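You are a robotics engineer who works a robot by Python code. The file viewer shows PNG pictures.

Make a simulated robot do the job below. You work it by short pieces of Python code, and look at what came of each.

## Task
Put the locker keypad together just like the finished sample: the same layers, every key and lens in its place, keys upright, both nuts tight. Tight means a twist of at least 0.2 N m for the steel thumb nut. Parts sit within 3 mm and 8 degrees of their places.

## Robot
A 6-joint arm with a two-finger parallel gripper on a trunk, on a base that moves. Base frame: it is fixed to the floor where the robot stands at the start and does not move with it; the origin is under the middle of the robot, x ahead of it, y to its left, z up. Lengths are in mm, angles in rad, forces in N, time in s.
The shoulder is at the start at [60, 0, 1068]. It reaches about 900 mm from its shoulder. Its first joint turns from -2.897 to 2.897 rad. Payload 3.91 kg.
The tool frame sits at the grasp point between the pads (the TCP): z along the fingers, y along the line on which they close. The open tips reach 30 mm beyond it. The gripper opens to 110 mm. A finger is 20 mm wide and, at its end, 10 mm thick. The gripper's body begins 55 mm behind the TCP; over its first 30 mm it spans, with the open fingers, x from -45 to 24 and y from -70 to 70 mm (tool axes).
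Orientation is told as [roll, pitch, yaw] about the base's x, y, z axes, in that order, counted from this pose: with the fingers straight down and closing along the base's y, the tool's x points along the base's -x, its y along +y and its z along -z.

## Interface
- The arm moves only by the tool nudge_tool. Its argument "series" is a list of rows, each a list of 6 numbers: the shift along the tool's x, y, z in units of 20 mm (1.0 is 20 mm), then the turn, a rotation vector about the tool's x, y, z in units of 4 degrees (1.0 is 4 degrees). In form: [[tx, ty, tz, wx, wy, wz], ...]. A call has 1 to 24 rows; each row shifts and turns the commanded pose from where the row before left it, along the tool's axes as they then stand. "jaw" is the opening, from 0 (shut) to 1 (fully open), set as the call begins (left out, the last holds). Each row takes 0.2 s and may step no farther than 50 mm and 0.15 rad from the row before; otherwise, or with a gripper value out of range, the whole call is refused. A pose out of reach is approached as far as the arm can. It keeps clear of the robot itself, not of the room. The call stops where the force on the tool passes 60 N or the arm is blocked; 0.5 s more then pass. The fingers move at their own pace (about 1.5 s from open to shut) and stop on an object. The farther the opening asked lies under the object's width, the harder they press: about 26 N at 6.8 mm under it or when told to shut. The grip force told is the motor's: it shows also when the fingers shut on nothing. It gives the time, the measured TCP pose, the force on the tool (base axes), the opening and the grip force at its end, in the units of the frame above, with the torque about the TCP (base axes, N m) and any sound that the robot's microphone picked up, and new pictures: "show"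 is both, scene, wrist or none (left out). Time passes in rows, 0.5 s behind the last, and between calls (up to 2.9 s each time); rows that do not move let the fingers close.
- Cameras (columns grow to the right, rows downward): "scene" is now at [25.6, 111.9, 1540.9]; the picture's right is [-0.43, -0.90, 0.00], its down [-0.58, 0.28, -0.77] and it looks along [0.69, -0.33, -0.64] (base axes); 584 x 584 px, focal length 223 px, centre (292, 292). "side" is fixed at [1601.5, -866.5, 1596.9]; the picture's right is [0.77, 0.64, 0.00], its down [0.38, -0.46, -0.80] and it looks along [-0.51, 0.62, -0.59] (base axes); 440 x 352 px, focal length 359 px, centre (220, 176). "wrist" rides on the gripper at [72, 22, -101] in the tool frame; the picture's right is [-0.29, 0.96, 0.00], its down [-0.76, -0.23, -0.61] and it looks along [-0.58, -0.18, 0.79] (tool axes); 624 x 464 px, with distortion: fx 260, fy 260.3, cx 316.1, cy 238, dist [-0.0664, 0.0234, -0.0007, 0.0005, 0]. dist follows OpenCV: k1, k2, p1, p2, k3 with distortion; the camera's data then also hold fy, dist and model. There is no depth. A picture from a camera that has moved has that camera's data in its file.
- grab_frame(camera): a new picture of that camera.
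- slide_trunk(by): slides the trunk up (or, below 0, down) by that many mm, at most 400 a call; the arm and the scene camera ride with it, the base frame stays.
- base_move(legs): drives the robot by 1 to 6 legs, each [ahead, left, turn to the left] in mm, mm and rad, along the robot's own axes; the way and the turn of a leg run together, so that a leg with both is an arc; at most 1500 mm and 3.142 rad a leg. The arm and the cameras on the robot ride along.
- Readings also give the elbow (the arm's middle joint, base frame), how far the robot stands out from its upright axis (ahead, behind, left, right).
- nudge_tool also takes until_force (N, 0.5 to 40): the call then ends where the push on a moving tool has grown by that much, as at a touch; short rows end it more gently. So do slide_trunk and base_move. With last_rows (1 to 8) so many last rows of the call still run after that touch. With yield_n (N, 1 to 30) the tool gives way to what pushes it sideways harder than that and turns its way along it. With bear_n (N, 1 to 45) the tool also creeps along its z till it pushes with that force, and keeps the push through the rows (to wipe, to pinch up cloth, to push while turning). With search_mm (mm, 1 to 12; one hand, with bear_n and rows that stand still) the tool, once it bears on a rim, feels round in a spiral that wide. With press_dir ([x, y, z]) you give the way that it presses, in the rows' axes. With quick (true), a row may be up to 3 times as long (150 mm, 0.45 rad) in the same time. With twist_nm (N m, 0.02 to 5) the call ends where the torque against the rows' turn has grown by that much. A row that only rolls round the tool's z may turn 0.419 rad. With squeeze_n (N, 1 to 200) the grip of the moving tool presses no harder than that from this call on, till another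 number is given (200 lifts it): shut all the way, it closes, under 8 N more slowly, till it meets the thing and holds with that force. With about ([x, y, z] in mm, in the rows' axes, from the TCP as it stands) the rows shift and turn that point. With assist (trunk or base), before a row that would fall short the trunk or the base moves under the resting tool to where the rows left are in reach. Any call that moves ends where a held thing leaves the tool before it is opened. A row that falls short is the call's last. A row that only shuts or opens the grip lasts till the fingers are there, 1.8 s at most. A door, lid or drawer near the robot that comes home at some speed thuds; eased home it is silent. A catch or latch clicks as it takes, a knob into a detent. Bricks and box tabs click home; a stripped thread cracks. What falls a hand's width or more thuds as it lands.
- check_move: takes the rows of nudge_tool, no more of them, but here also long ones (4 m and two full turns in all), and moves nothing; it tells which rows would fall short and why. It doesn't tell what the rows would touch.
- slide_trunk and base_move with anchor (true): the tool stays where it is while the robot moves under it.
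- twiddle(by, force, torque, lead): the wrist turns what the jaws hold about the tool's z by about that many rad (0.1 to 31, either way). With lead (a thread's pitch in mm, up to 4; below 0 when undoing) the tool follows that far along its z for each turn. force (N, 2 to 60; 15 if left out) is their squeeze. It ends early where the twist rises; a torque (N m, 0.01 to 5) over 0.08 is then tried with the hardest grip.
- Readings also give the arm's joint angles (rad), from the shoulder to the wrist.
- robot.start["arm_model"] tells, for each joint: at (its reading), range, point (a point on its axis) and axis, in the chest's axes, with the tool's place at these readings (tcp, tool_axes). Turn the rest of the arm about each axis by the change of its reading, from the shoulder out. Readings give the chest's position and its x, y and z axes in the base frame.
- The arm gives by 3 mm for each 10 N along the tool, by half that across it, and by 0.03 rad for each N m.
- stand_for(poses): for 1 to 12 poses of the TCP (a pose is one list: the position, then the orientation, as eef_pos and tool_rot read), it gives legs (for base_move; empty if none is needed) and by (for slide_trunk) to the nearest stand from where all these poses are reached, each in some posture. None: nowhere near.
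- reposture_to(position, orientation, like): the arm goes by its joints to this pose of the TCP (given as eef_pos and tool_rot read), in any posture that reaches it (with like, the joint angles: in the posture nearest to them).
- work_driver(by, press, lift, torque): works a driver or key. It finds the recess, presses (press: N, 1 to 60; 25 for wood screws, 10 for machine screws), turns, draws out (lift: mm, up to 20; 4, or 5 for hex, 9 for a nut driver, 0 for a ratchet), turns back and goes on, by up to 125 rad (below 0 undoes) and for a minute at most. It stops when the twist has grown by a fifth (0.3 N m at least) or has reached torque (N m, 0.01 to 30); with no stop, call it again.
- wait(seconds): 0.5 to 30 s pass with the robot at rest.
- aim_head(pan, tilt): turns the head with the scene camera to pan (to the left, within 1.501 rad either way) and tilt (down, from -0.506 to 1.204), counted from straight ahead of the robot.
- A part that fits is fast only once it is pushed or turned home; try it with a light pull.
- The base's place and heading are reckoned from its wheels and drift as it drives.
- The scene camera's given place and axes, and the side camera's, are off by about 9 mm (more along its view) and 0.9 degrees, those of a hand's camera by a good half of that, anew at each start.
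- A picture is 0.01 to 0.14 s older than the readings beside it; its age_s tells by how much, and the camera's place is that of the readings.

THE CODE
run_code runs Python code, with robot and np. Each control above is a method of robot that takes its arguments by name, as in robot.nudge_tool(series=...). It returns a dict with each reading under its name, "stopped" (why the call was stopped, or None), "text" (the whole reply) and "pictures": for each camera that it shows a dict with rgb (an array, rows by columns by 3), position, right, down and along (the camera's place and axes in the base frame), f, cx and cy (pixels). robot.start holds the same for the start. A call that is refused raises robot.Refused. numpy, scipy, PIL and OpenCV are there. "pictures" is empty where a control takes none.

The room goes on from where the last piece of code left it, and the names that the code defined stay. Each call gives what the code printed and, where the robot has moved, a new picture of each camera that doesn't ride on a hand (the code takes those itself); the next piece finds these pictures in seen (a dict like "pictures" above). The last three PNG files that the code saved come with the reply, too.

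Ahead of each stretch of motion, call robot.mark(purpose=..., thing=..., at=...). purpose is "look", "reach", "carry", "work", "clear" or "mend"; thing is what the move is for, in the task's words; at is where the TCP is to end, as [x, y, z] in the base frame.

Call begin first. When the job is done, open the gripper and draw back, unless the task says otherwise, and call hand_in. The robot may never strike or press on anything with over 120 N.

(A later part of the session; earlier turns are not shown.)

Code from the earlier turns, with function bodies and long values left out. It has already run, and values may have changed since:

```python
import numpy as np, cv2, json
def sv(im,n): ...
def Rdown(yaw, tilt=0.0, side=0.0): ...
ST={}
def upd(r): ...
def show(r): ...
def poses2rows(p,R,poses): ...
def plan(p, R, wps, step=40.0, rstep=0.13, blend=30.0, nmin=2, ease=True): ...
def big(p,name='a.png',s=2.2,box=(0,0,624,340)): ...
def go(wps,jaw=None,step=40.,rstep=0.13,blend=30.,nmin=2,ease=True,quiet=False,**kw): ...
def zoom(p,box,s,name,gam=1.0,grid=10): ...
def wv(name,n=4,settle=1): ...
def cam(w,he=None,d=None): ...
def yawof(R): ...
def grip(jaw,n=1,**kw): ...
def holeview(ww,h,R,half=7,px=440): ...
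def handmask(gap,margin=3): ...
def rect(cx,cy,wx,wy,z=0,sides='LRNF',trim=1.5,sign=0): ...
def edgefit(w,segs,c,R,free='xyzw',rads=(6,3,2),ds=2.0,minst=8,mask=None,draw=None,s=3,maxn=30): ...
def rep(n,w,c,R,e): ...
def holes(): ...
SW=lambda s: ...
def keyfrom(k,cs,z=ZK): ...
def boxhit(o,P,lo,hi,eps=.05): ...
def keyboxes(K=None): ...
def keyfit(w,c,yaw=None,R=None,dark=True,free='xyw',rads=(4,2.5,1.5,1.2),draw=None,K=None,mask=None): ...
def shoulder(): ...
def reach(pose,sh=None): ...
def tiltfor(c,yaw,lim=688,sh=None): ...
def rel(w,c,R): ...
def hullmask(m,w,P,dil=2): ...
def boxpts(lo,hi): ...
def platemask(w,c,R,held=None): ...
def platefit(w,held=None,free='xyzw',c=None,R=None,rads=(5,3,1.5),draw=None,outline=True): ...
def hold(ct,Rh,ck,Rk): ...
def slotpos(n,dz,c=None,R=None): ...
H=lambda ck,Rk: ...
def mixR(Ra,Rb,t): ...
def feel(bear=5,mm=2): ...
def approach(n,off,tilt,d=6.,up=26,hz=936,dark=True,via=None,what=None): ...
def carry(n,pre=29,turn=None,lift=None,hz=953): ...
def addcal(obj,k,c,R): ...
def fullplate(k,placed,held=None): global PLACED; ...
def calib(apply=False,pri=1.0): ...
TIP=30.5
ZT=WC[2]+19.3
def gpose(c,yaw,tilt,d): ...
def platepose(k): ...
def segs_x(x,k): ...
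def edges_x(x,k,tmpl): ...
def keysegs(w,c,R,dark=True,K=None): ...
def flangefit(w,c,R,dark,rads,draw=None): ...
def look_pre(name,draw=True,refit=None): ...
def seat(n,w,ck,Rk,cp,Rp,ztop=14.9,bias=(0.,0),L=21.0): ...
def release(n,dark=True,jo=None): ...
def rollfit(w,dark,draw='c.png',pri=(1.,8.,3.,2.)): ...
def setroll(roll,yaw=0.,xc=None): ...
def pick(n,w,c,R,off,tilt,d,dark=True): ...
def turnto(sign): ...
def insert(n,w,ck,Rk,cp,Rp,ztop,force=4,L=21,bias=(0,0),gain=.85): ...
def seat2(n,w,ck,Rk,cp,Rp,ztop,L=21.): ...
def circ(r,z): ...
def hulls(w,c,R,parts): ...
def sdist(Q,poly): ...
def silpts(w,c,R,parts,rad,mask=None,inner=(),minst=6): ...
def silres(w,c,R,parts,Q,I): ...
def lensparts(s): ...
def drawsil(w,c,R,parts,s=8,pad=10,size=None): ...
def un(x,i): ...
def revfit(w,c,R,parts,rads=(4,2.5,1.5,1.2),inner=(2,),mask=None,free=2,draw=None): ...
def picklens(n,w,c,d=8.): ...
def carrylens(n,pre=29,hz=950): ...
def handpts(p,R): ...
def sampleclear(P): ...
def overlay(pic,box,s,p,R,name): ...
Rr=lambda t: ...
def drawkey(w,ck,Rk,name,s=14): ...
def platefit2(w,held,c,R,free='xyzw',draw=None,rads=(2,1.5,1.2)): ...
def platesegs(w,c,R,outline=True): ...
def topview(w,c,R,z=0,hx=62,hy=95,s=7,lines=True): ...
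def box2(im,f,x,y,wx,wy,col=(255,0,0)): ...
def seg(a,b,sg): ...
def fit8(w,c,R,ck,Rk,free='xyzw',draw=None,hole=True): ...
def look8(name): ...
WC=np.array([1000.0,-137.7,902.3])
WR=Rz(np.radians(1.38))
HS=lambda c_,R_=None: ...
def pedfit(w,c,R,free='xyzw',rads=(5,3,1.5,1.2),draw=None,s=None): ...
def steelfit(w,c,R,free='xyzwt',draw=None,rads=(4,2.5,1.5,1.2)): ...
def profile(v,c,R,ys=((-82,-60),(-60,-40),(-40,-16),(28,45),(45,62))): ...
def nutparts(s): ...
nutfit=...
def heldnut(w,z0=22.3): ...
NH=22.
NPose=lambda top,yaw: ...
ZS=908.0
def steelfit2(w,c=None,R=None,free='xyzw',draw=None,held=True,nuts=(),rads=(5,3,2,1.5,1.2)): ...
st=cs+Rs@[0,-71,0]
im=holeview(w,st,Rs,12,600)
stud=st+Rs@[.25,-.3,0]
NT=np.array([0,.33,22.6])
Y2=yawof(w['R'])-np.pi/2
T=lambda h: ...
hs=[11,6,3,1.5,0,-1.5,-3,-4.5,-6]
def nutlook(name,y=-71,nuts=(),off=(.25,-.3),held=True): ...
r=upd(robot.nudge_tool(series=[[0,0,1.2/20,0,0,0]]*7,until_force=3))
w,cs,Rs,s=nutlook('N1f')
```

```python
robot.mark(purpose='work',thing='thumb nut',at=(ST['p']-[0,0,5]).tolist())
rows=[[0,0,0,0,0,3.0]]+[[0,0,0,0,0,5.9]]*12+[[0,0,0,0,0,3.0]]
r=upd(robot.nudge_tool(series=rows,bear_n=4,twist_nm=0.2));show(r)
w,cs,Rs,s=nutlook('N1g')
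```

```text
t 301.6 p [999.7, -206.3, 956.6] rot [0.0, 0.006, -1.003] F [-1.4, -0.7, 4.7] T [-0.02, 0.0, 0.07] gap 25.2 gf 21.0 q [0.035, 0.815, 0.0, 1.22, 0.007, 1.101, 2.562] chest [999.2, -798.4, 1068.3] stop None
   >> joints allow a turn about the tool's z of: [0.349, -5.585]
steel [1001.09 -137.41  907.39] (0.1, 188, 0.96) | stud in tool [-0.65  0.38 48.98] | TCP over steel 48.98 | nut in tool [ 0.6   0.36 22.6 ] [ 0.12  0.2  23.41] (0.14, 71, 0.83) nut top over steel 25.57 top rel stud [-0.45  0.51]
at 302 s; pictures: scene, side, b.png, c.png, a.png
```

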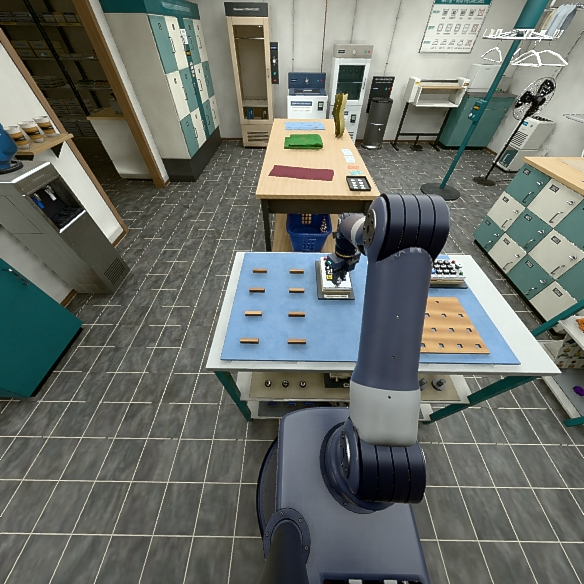

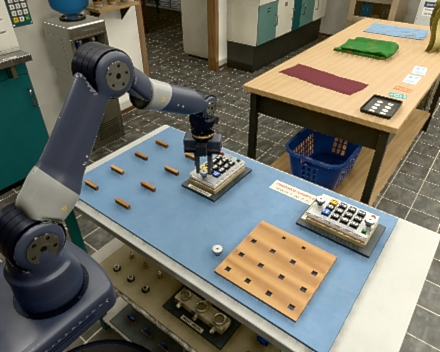

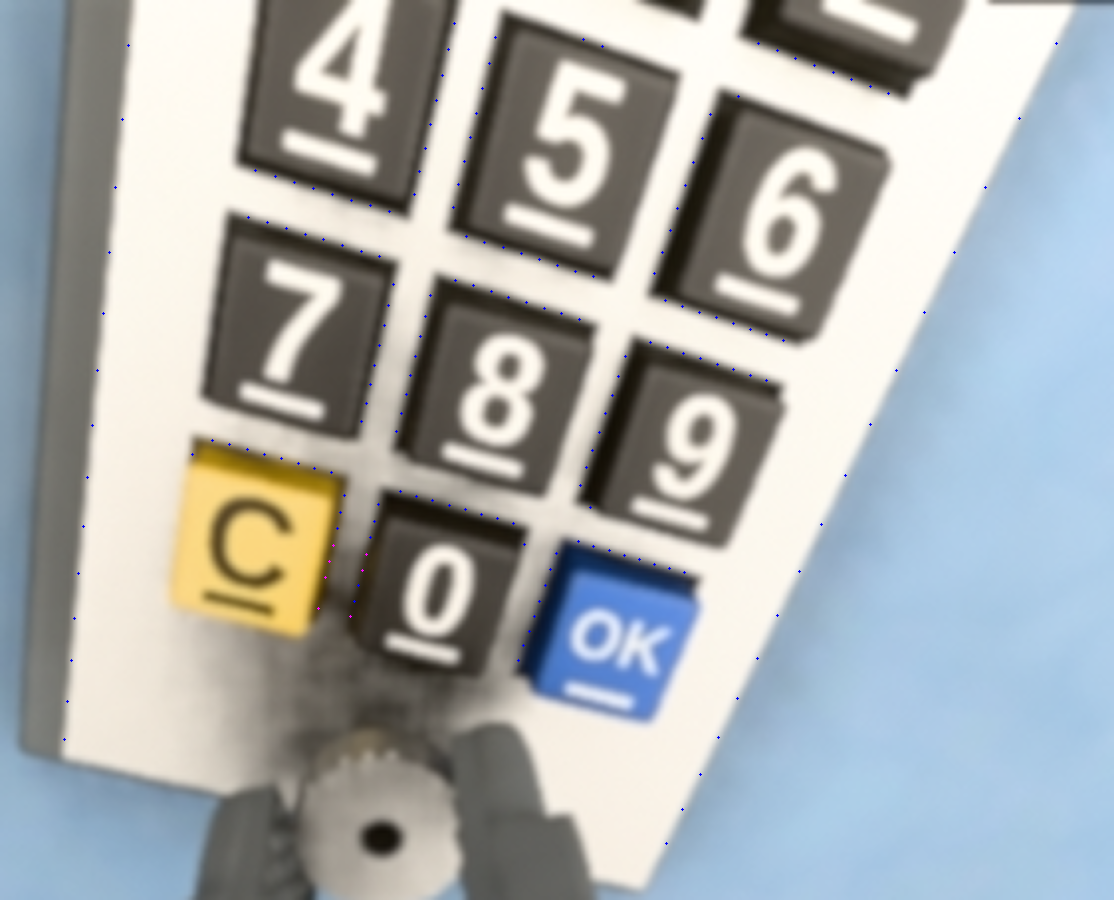

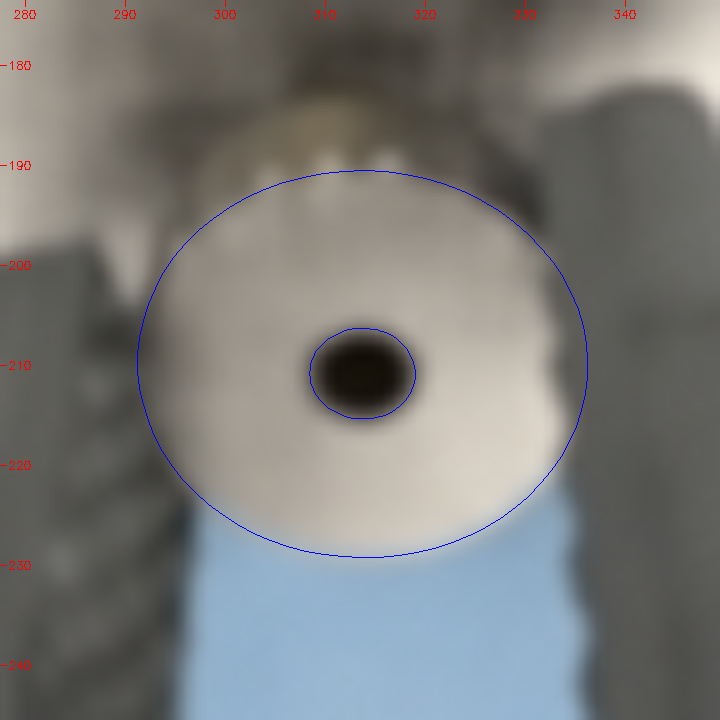

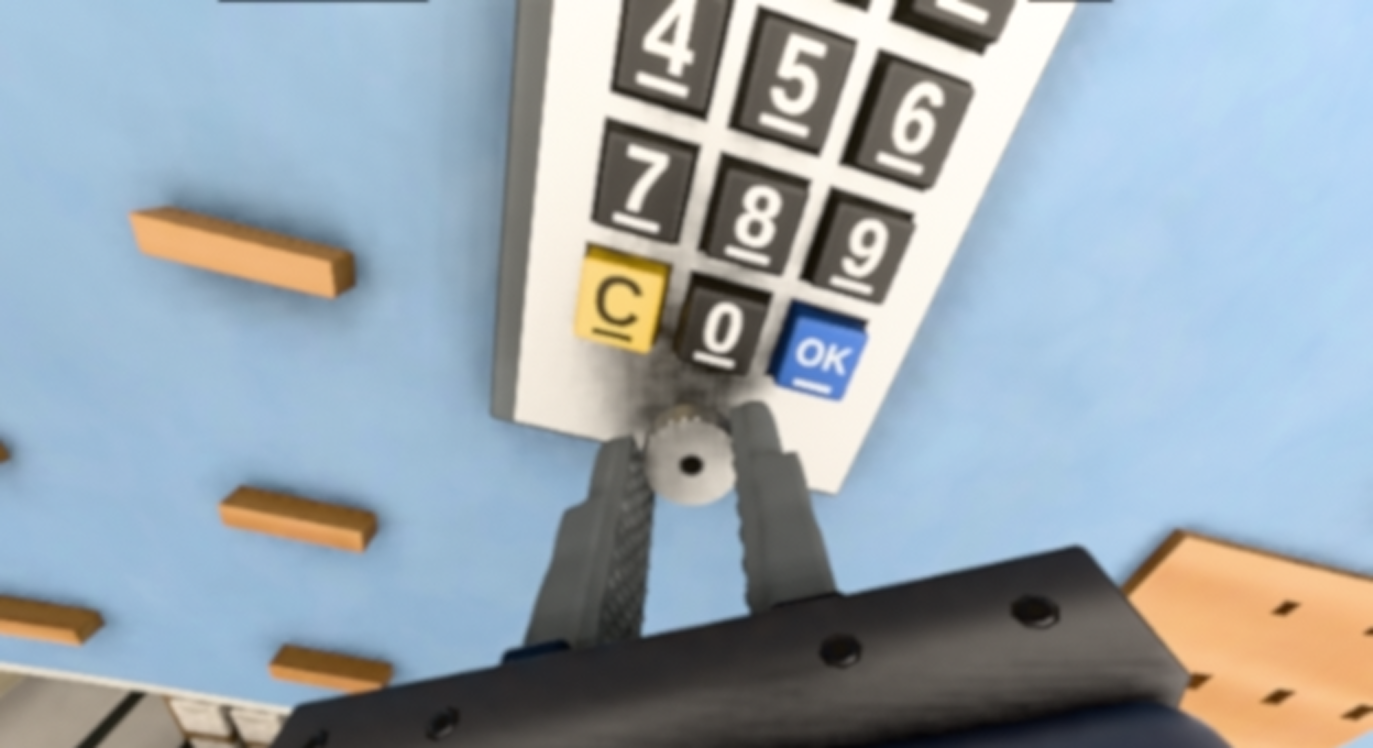

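```python
r=upd(robot.twiddle(by=31,force=15,torque=0.35,lead=1.0));show(r);print(r['text'])
w,cs,Rs,s=nutlook('N1h',held=False)
```

```text
t 365.6 p [1000.5, -207.4, 954.1] rot [0.006, 0.005, -1.005] F [0.2, -0.4, 0.4] T [-0.01, -0.01, -0.01] gap 39.7 gf 0.2 q [0.031, 0.819, 0.0, 1.227, -0.002, 1.091, 2.571] chest [999.3, -798.2, 1068.3] stop None
   >> mean force: [-0.25, 0.36, -0.12]
   >> fingers rolled: 18.85
   >> strokes: 7
time: 365.6
eef_pos: [1000.5, -207.4, 954.1]
tool_rot: [0.006, 0.005, -1.005]
wrist_force: [0.2, -0.4, 0.4]
mean force: [-0.25, 0.36, -0.12]
ft_torque: [-0.01, -0.01, -0.01]
finger_gap: 39.7
finger_force: 0.2
joint angles: [0.031, 0.819, 0.0, 1.227, -0.002, 1.091, 2.571]
elbow: [998.9, -493.4, 1339.7]
trunk travel left (down, up): [-508.0, 82.0]
robot x, y, heading: [998.0, -799.1, 1.592]
stands out: [689.0, 296.0, 296.0, 296.0]
chest position: [999.3, -798.2, 1068.3]
chest axes: [[-0.0264, 0.9997, -0.001], [-0.9997, -0.0264, -0.0004], [-0.0004, 0.001, 1.0]]
head pan, tilt: [0.002, 0.848]
fingers rolled: 18.85
strokes: 7
steel [1000.65 -137.37  906.88] (0.11, 182, 0.97) | stud in tool [ 0.01 -0.09 44.83] | TCP over steel 44.83 | nut in tool [ 0.58 -0.01 22.6 ] [ 0.95  0.09 22.  ] (0.2, 111, 0.68) nut top over steel 22.83 top rel stud [-0.38  0.75]
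at 366 s; pictures: scene, side, b.png, c.png, a.png
```

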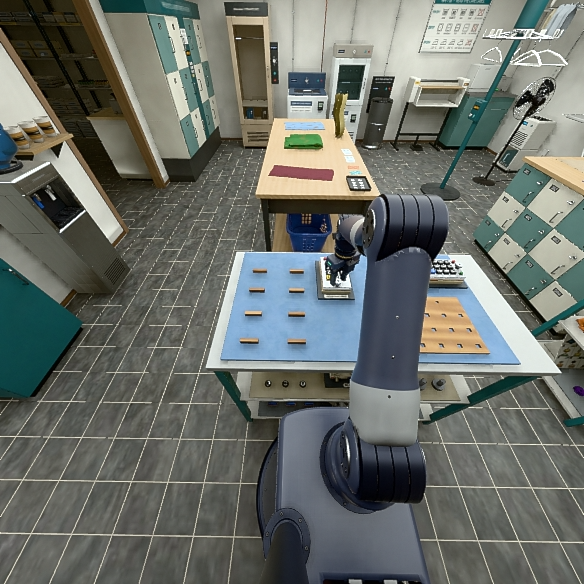

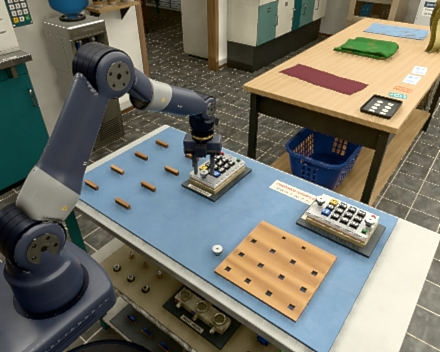

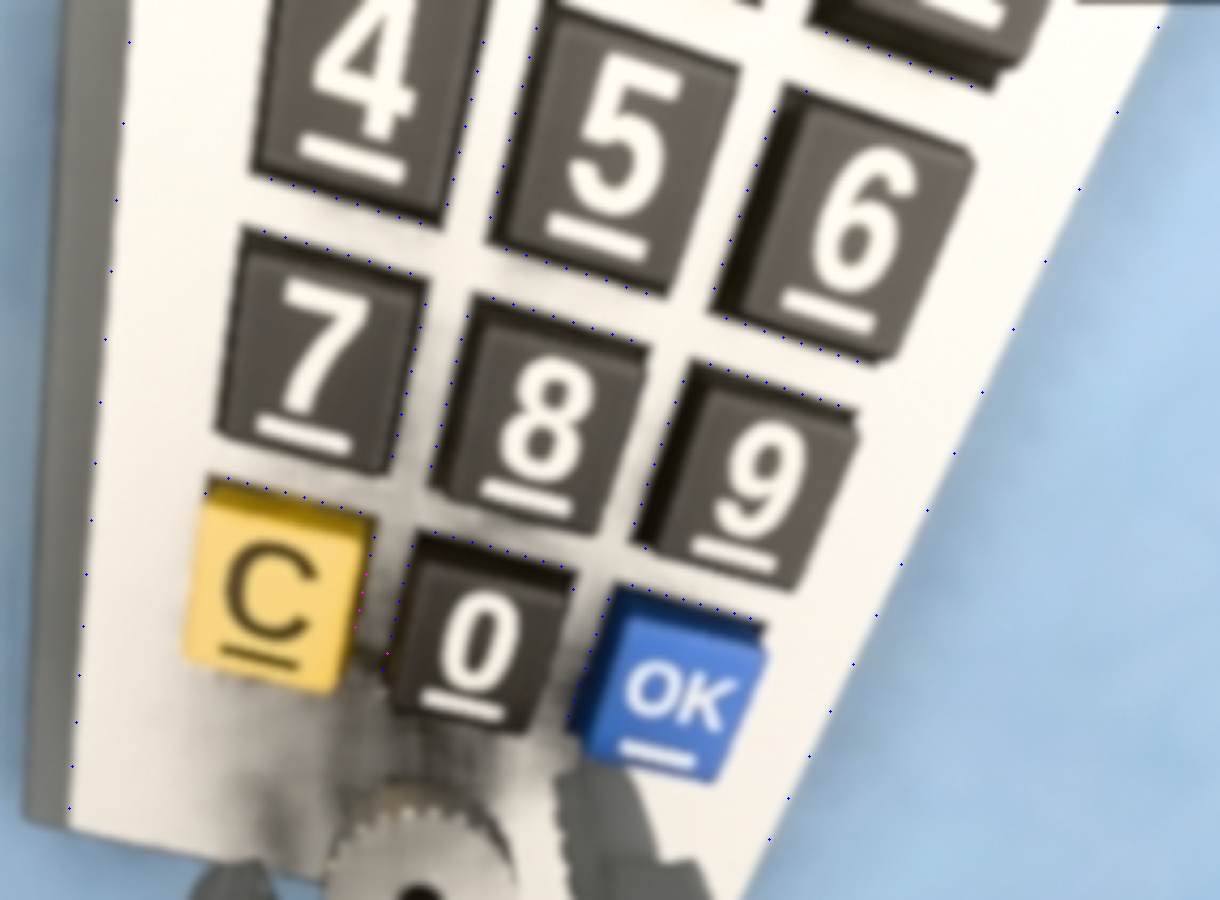

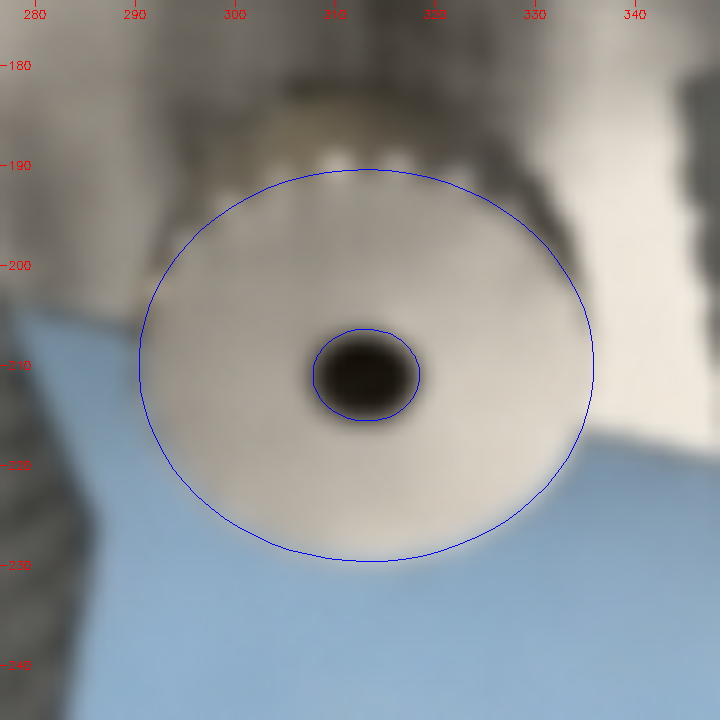

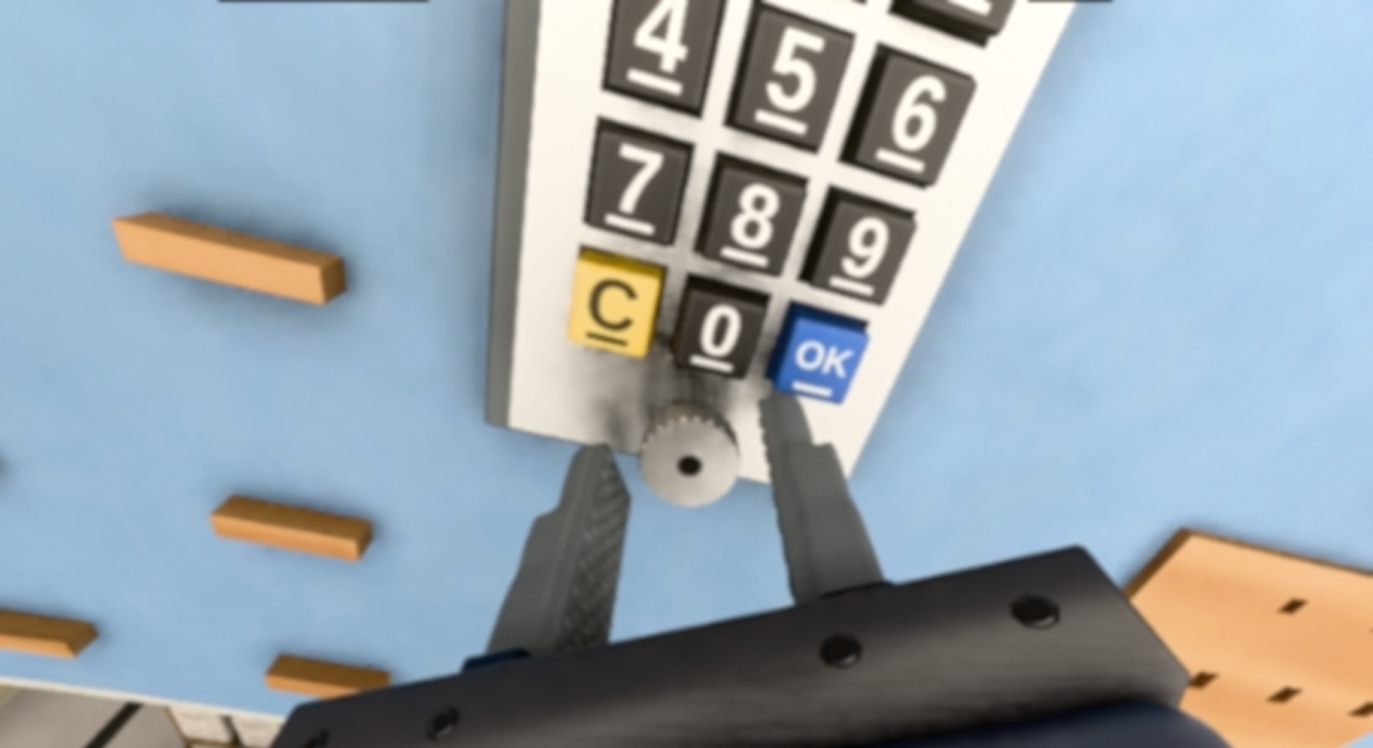

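```python
r=upd(robot.twiddle(by=12,force=15,torque=0.35,lead=1.0));show(r)
w,cs,Rs,s=nutlook('N1i',held=False)
```

```text
t 414.8 p [1000.1, -206.3, 953.5] rot [-0.007, 0.004, -0.448] F [0.2, -0.9, 0.2] T [0.0, -0.01, -0.01] gap 38.5 gf 0.0 q [0.035, 0.824, 0.0, 1.215, 0.007, 1.107, 2.005] chest [999.3, -798.2, 1068.3] stop None
   >> mean force: [0.29, -0.47, -0.16]
   >> fingers rolled: 12.008
   >> strokes: 5
steel [ 999.92 -135.88  907.7 ] (0.06, 200, 0.99) | stud in tool [-0.19 -0.23 45.36] | TCP over steel 45.35 | nut in tool [ 0.99 -0.2  22.61] [ 1.28 -0.05 22.06] (0.16, 98, 0.85) nut top over steel 23.30 top rel stud [-1.04  0.9 ]
at 415 s; pictures: scene, side, b.png, c.png, a.png
```

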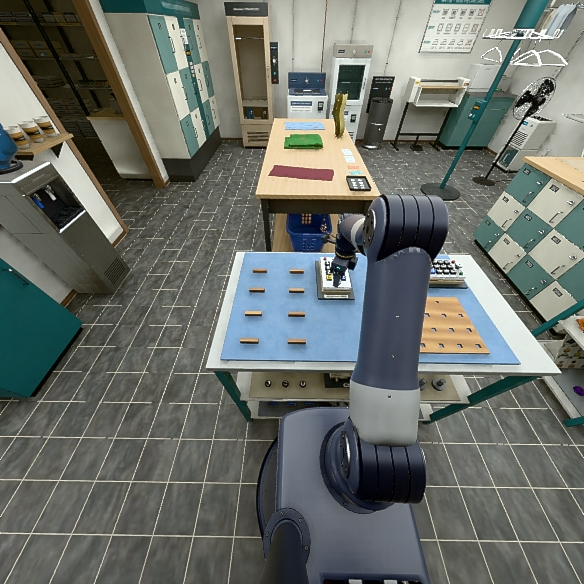

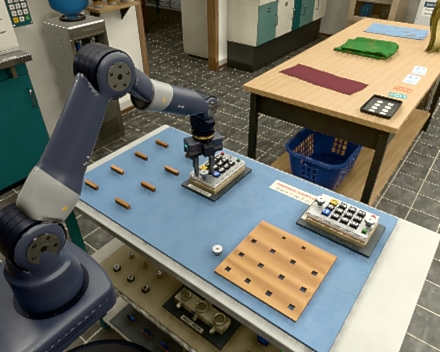

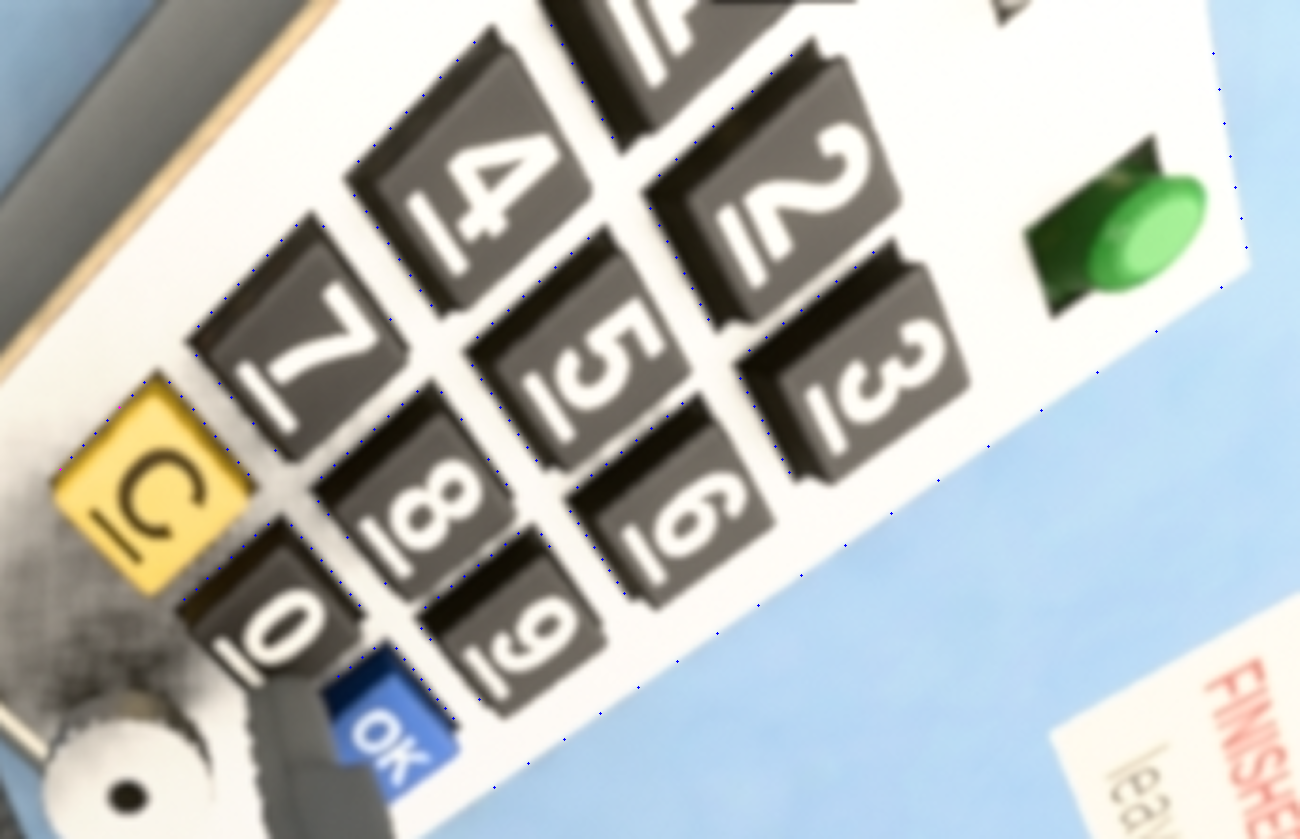

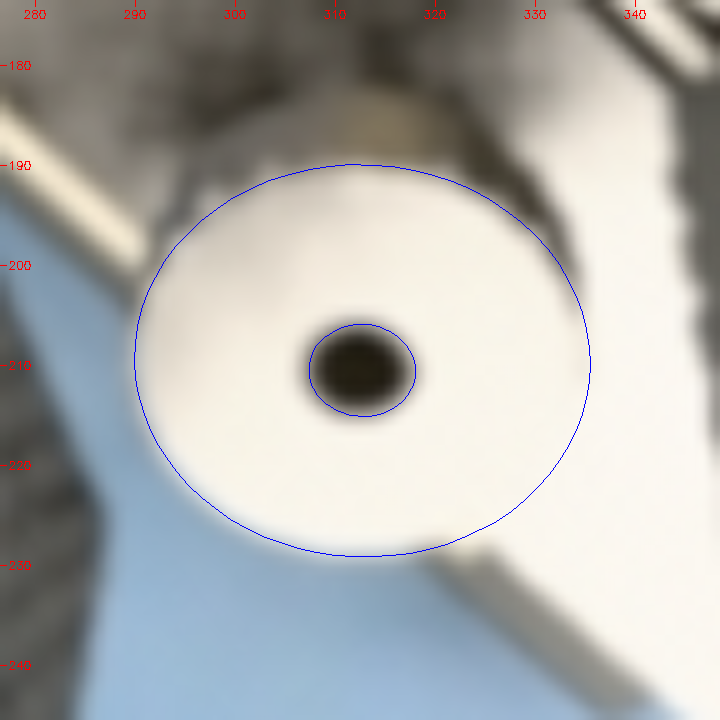

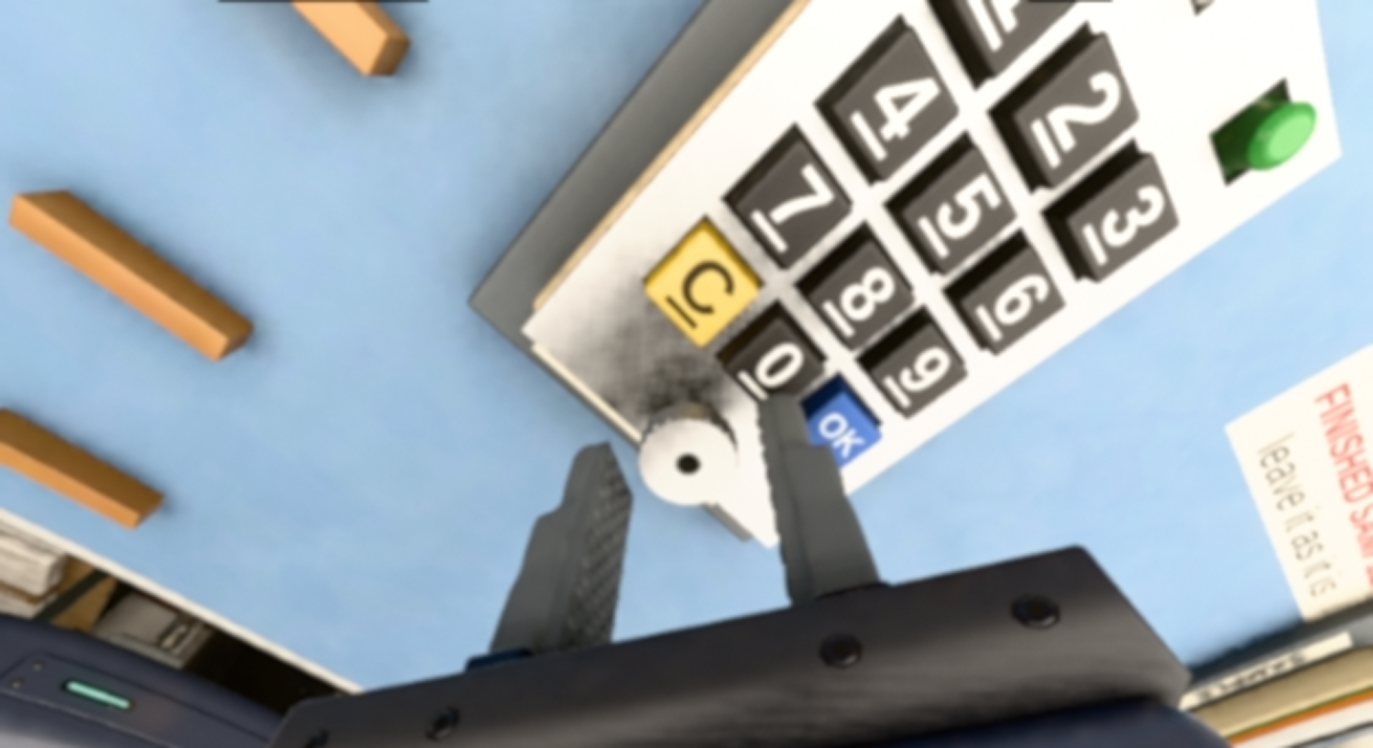

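```python
r=grip(0.0);w0=wv('N1j');T0=r['ft_torque']
r=upd(robot.nudge_tool(series=[[0,0,0,0,0,1.4]]*8,twist_nm=0.35));show(r)
w=wv('N1k')
sv(np.hstack([zoom(v,(278,172,350,244),9,None) for v in(w0,w)]),'a.png')
```

```text
t 415.6 p [1001.5, -209.3, 952.7] rot [-0.009, 0.004, -0.448] F [-0.3, -0.5, 0.4] T [0.04, -0.01, -0.03] gap 23.3 gf 25.7 q [0.037, 0.826, 0.0, 1.216, 0.007, 1.107, 2.005] chest [999.3, -798.4, 1068.2] stop None
   >> mean force: [-0.25, -0.89, 0.4]
   >> joints allow a turn about the tool's z of: [0.873, -4.887]
t 416.5 p [1001.4, -209.3, 952.7] rot [-0.009, 0.001, -0.564] F [0.1, -0.4, 0.2] T [0.04, -0.04, -0.2] gap 23.3 gf 25.8 q [0.037, 0.824, 0.0, 1.218, 0.007, 1.105, 2.121] chest [999.3, -798.2, 1068.3] stop stopped in row 3: the torque grew by the amount asked; the commanded pose is now the measured one
   >> joints allow a turn about the tool's z of: [0.873, -5.061]
   >> stopped in row 3: the torque grew by the amount asked; the commanded pose is now the measured one
at 416 s; pictures: scene, side, a.png
```

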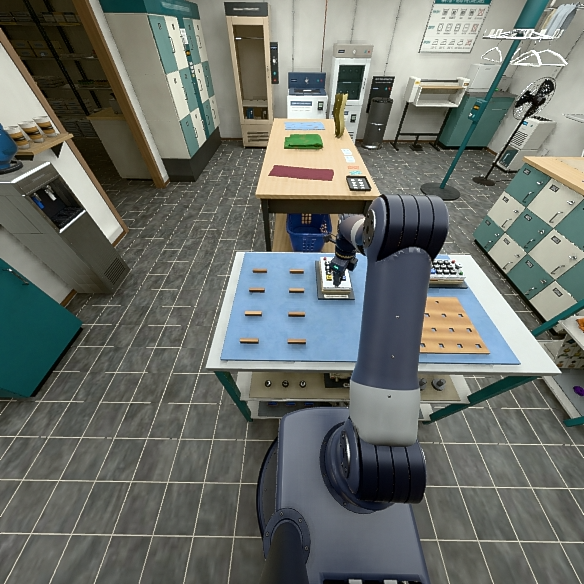

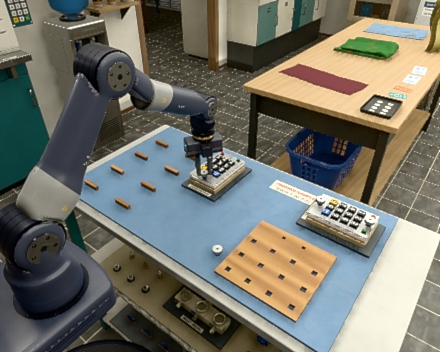

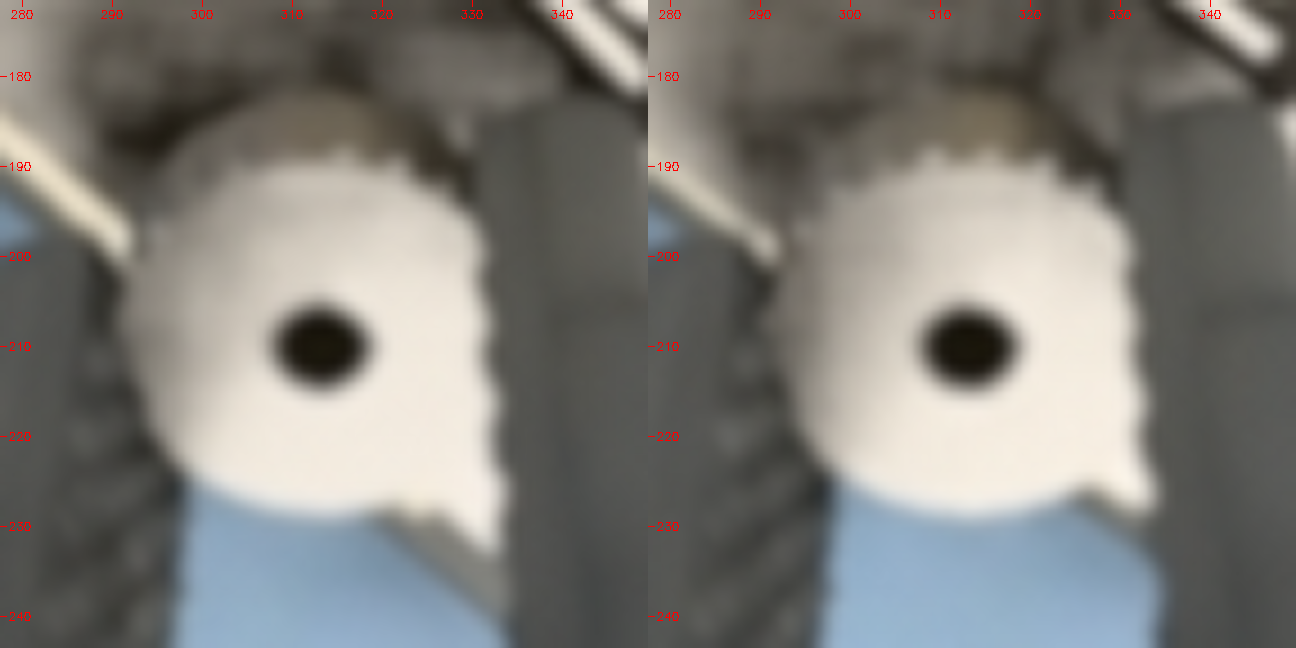

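```python
r=upd(robot.nudge_tool(series=[[0,0,0,0,0,.75]]*2));show(r)
w1=wv('N1l')
print([robot.grab_frame(camera='wrist').get('ft_torque') for _ in range(6)])
sv(np.hstack([zoom(v,(278,172,350,244),9,None) for v in(w,w1)]),'a.png')
```

```text
t 417.1 p [1001.6, -209.5, 952.7] rot [-0.009, -0.001, -0.642] F [1.2, -1.4, 1.3] T [0.01, -0.01, 0.44] gap 23.6 gf 26.3 q [0.037, 0.824, 0.0, 1.218, 0.007, 1.105, 2.201] chest [999.4, -798.3, 1068.3] stop None
   >> joints allow a turn about the tool's z of: [0.698, -5.236]
[None, None, None, None, None, None]
at 417 s; pictures: scene, side, a.png
```

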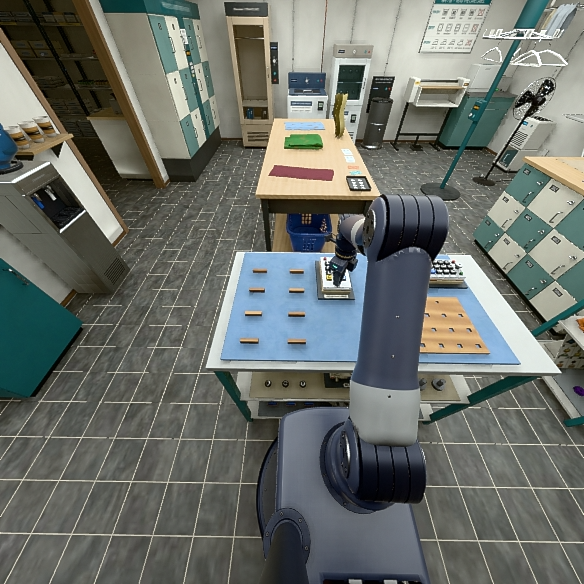

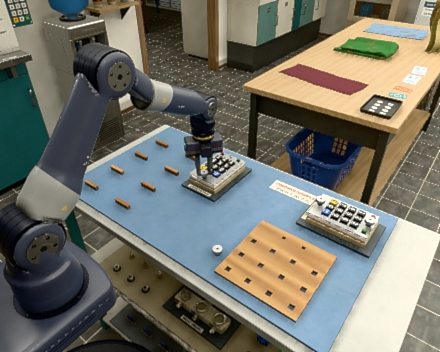

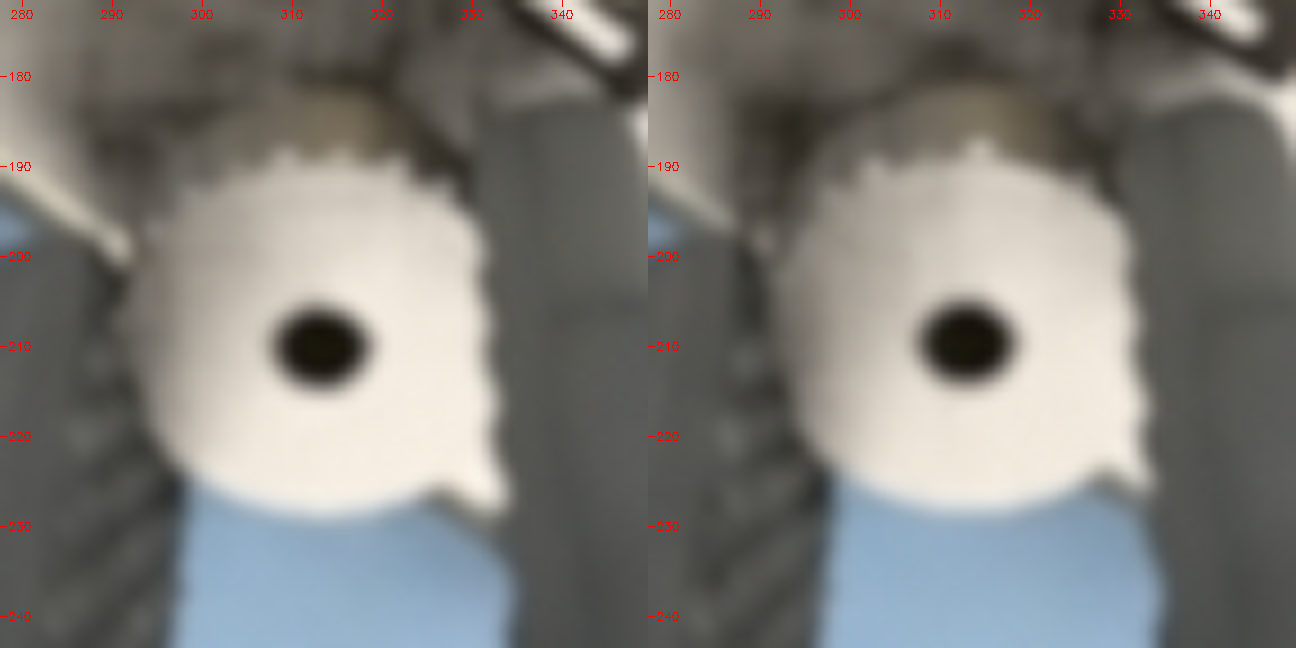

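```python
robot.mark(purpose='clear',thing='thumb nut',at=(ST['p']+[0,0,25]).tolist())
grip(40/110);wN=wv('N1m')
N2=np.array([1211.0,-395.8,880.3]);Y1=np.radians(105)
p,R=ST['p'],ST['R'];y0=yawof(R)-np.pi/2;print(np.degrees(y0))
wps=[(p+[0,0,24],R),(np.r_[p[:2]*.55+N2[:2]*.45,972],Rdown(y0+(Y1-y0)*.45)),(np.r_[N2[:2]+[-22,20],950],Rdown(y0+(Y1-y0)*.95)),(N2+[0,0,TIP+20],Rdown(Y1))]
ps=plan(p,R,wps,blend=22,rstep=.145);rows=poses2rows(p,R,ps);t=robot.check_move(series=rows[:24])['text'];print(len(rows),t)
if 'every row is in reach' in t:
    robot.mark(purpose='reach',thing='second thumb nut',at=(N2+[0,0,TIP-8.5]).tolist())
    go(wps,blend=22,rstep=.145);w=wv('N2a');big(w)
    for fr in(2,3): c,e=nutfit(w,N2,free=fr);print(c,e,w['R'].T@(c-w['p']))
```

```text
t 417.7 p [1002.6, -207.8, 951.3] rot [-0.01, 0.0, -0.661] F [-1.0, 0.1, -0.2] T [-0.01, 0.0, -0.02] gap 40.3 gf 0.1 q [0.037, 0.826, 0.0, 1.218, 0.007, 1.105, 2.217] chest [999.3, -798.2, 1068.2] stop None
   >> mean force: [0.24, -0.31, 0.67]
   >> joints allow a turn about the tool's z of: [0.698, -5.236]
-37.78141316474773
20 every row is in reach
t 422.3 p [1209.9, -394.0, 930.1] rot [0.0, -0.003, 1.834] F [-0.1, -1.0, 0.4] T [-0.01, 0.01, 0.03] gap 40.3 gf 0.1 q [0.579, 0.595, 0.0, 1.724, 0.002, 0.819, -0.817] chest [999.4, -799.3, 1068.4] stop None
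   >> joints allow a turn about the tool's z of: [3.84, -2.094]
   err [-1.1  1.8 -0.7] [0.17 0.04 0.08]
[1210.72 -397.7   880.3 ] (0.12, 99, 1.0) [ 2.65  1.33 49.23]
[1210.71 -397.93  880.77] (0.09, 100, 1.0) [ 2.87  1.4  48.76]
at 422 s; pictures: scene, side, a.png, b.png
```

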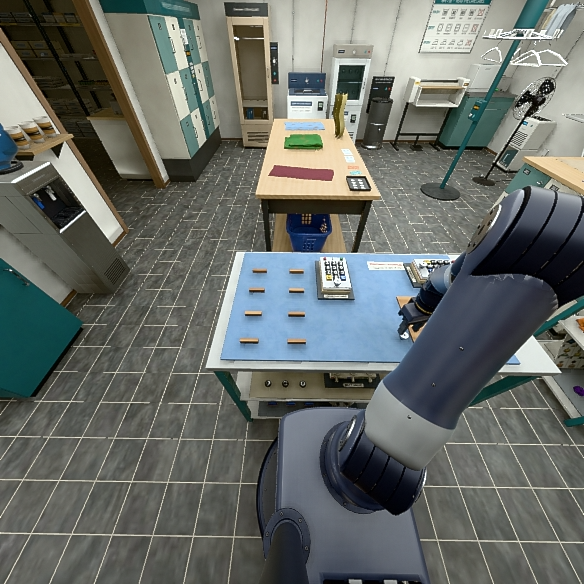

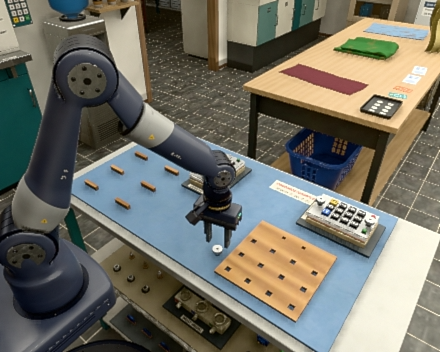

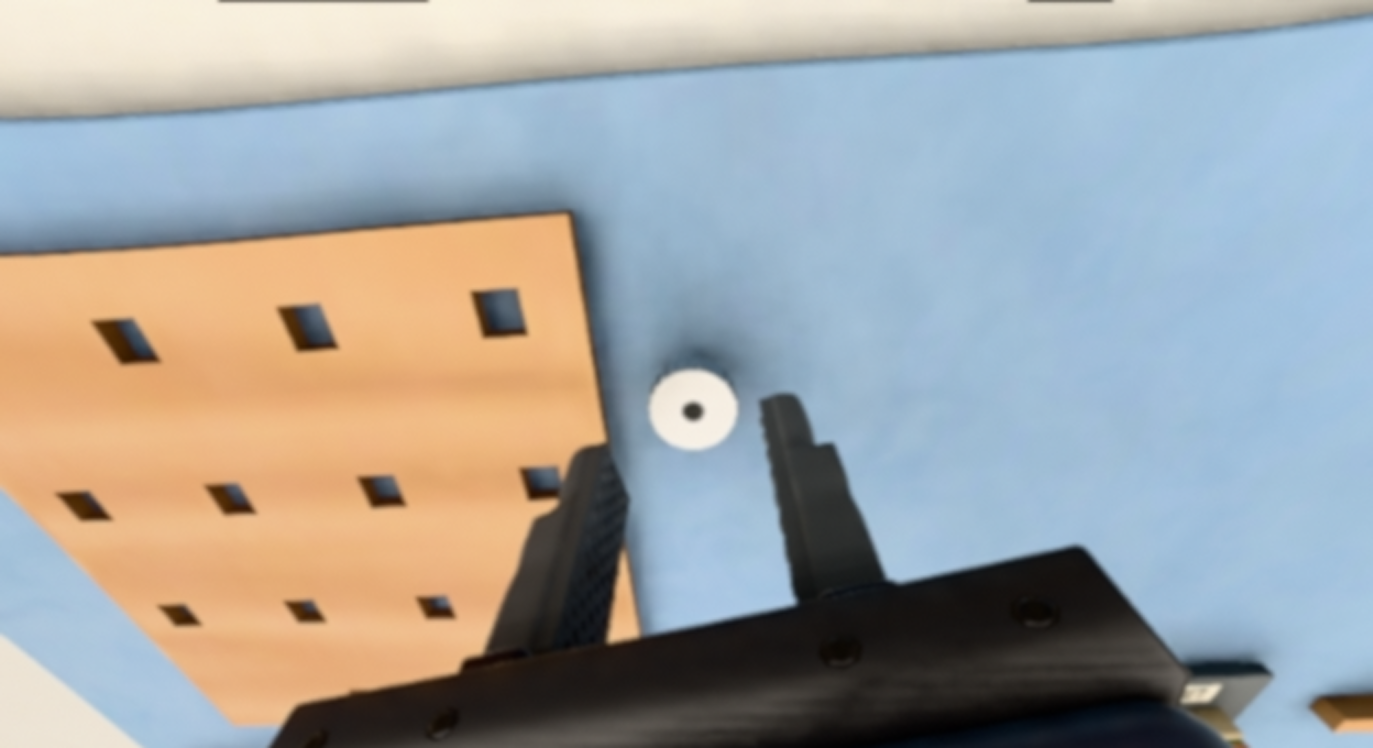

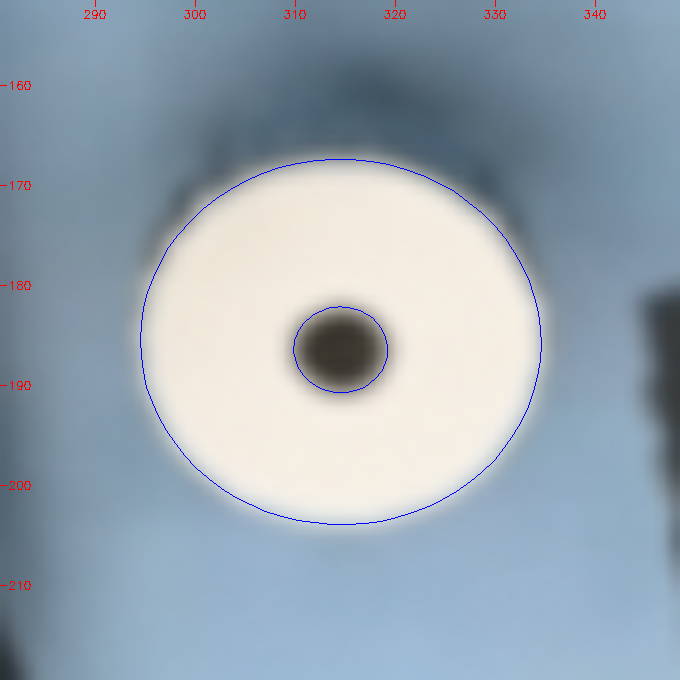

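```python
c,e=nutfit(w,np.r_[c[:2],880.3]);g=c+[0,0,TIP-8.3];Rg=Rdown(Y1)
r=go([(g+[0,0,14],Rg),(g,Rg)],step=7,blend=3,until_force=5)
if not r['stopped']:
    r=grip(17/110);w=wv('N2c');o=heldnut(w);NT=(o[0]+o[1])/2;NH=21.;Y2=np.radians(250)
    c=w['p']+w['R']@NT;S2=np.array([996.8,-66.2,ZT])
    wps=[NPose(c+[-3,4,35],Y1),NPose([1090,-205,962],np.radians(185)),NPose(S2+[8,-12,NH+24],np.radians(246)),NPose(S2+[0,0,NH+18],Y2)]
    ps=plan(w['p'],w['R'],wps,blend=22,rstep=.145);rows=poses2rows(w['p'],w['R'],ps);t=robot.check_move(series=rows[:24])['text'];print(len(rows),t,[round(reach(q)) for q in wps])
    if 'every row is in reach' in t and 23<r['finger_gap']<28:
        robot.mark(purpose='carry',thing='second thumb nut',at=NPose(S2+[0,0,NH-8],Y2)[0].tolist())
        go(wps,blend=22,rstep=.145);w=wv('N2d');big(w);o=heldnut(w)
```

```text
t 423.9 p [1208.6, -396.4, 904.1] rot [-0.001, -0.001, 1.833] F [0.2, 0.7, 1.1] T [0.0, 0.01, -0.01] gap 40.3 gf 0.0 q [0.579, 0.649, 0.0, 1.747, 0.002, 0.742, -0.815] chest [999.5, -799.3, 1068.4] stop None
   >> joints allow a turn about the tool's z of: [3.84, -2.094]
   err [-2.12  1.3   1.6 ] [ 0.07 -0.04  0.02]
t 424.4 p [1208.8, -396.3, 903.9] rot [0.006, -0.003, 1.833] F [0.1, 0.1, 0.6] T [0.01, 0.0, 0.02] gap 24.9 gf 19.3 q [0.581, 0.651, 0.0, 1.744, 0.009, 0.747, -0.822] chest [999.5, -799.3, 1068.4] stop None
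   >> mean force: [-0.09, -0.11, 0.27]
   >> joints allow a turn about the tool's z of: [3.84, -2.094]
(0.17, 69, 1.0) [ 0.34  0.48 22.3 ]
(0.17, 69, 1.0) [ 0.31  0.47 22.35]
20 every row is in reach [411, 556, 673, 683]
t 429.0 p [996.4, -65.3, 982.5] rot [0.004, -0.002, -1.924] F [-0.1, -0.3, -0.5] T [-0.01, -0.02, -0.01] gap 24.4 gf 26.1 q [0.024, 1.251, 0.0, 0.297, -0.002, 1.592, -2.784] chest [998.4, -798.6, 1067.7] stop None
   >> joints allow a turn about the tool's z of: [5.76, -0.175]
   err [ 0.16  1.04 -0.21] [-0.19 -0.18 -0.24]
(0.3, 70, 0.81) [ 0.24  0.44 22.3 ]
(0.3, 69, 0.8) [ 0.38  0.45 22.09]
at 429 s; pictures: scene, side, b.png, a.png, c.png
```

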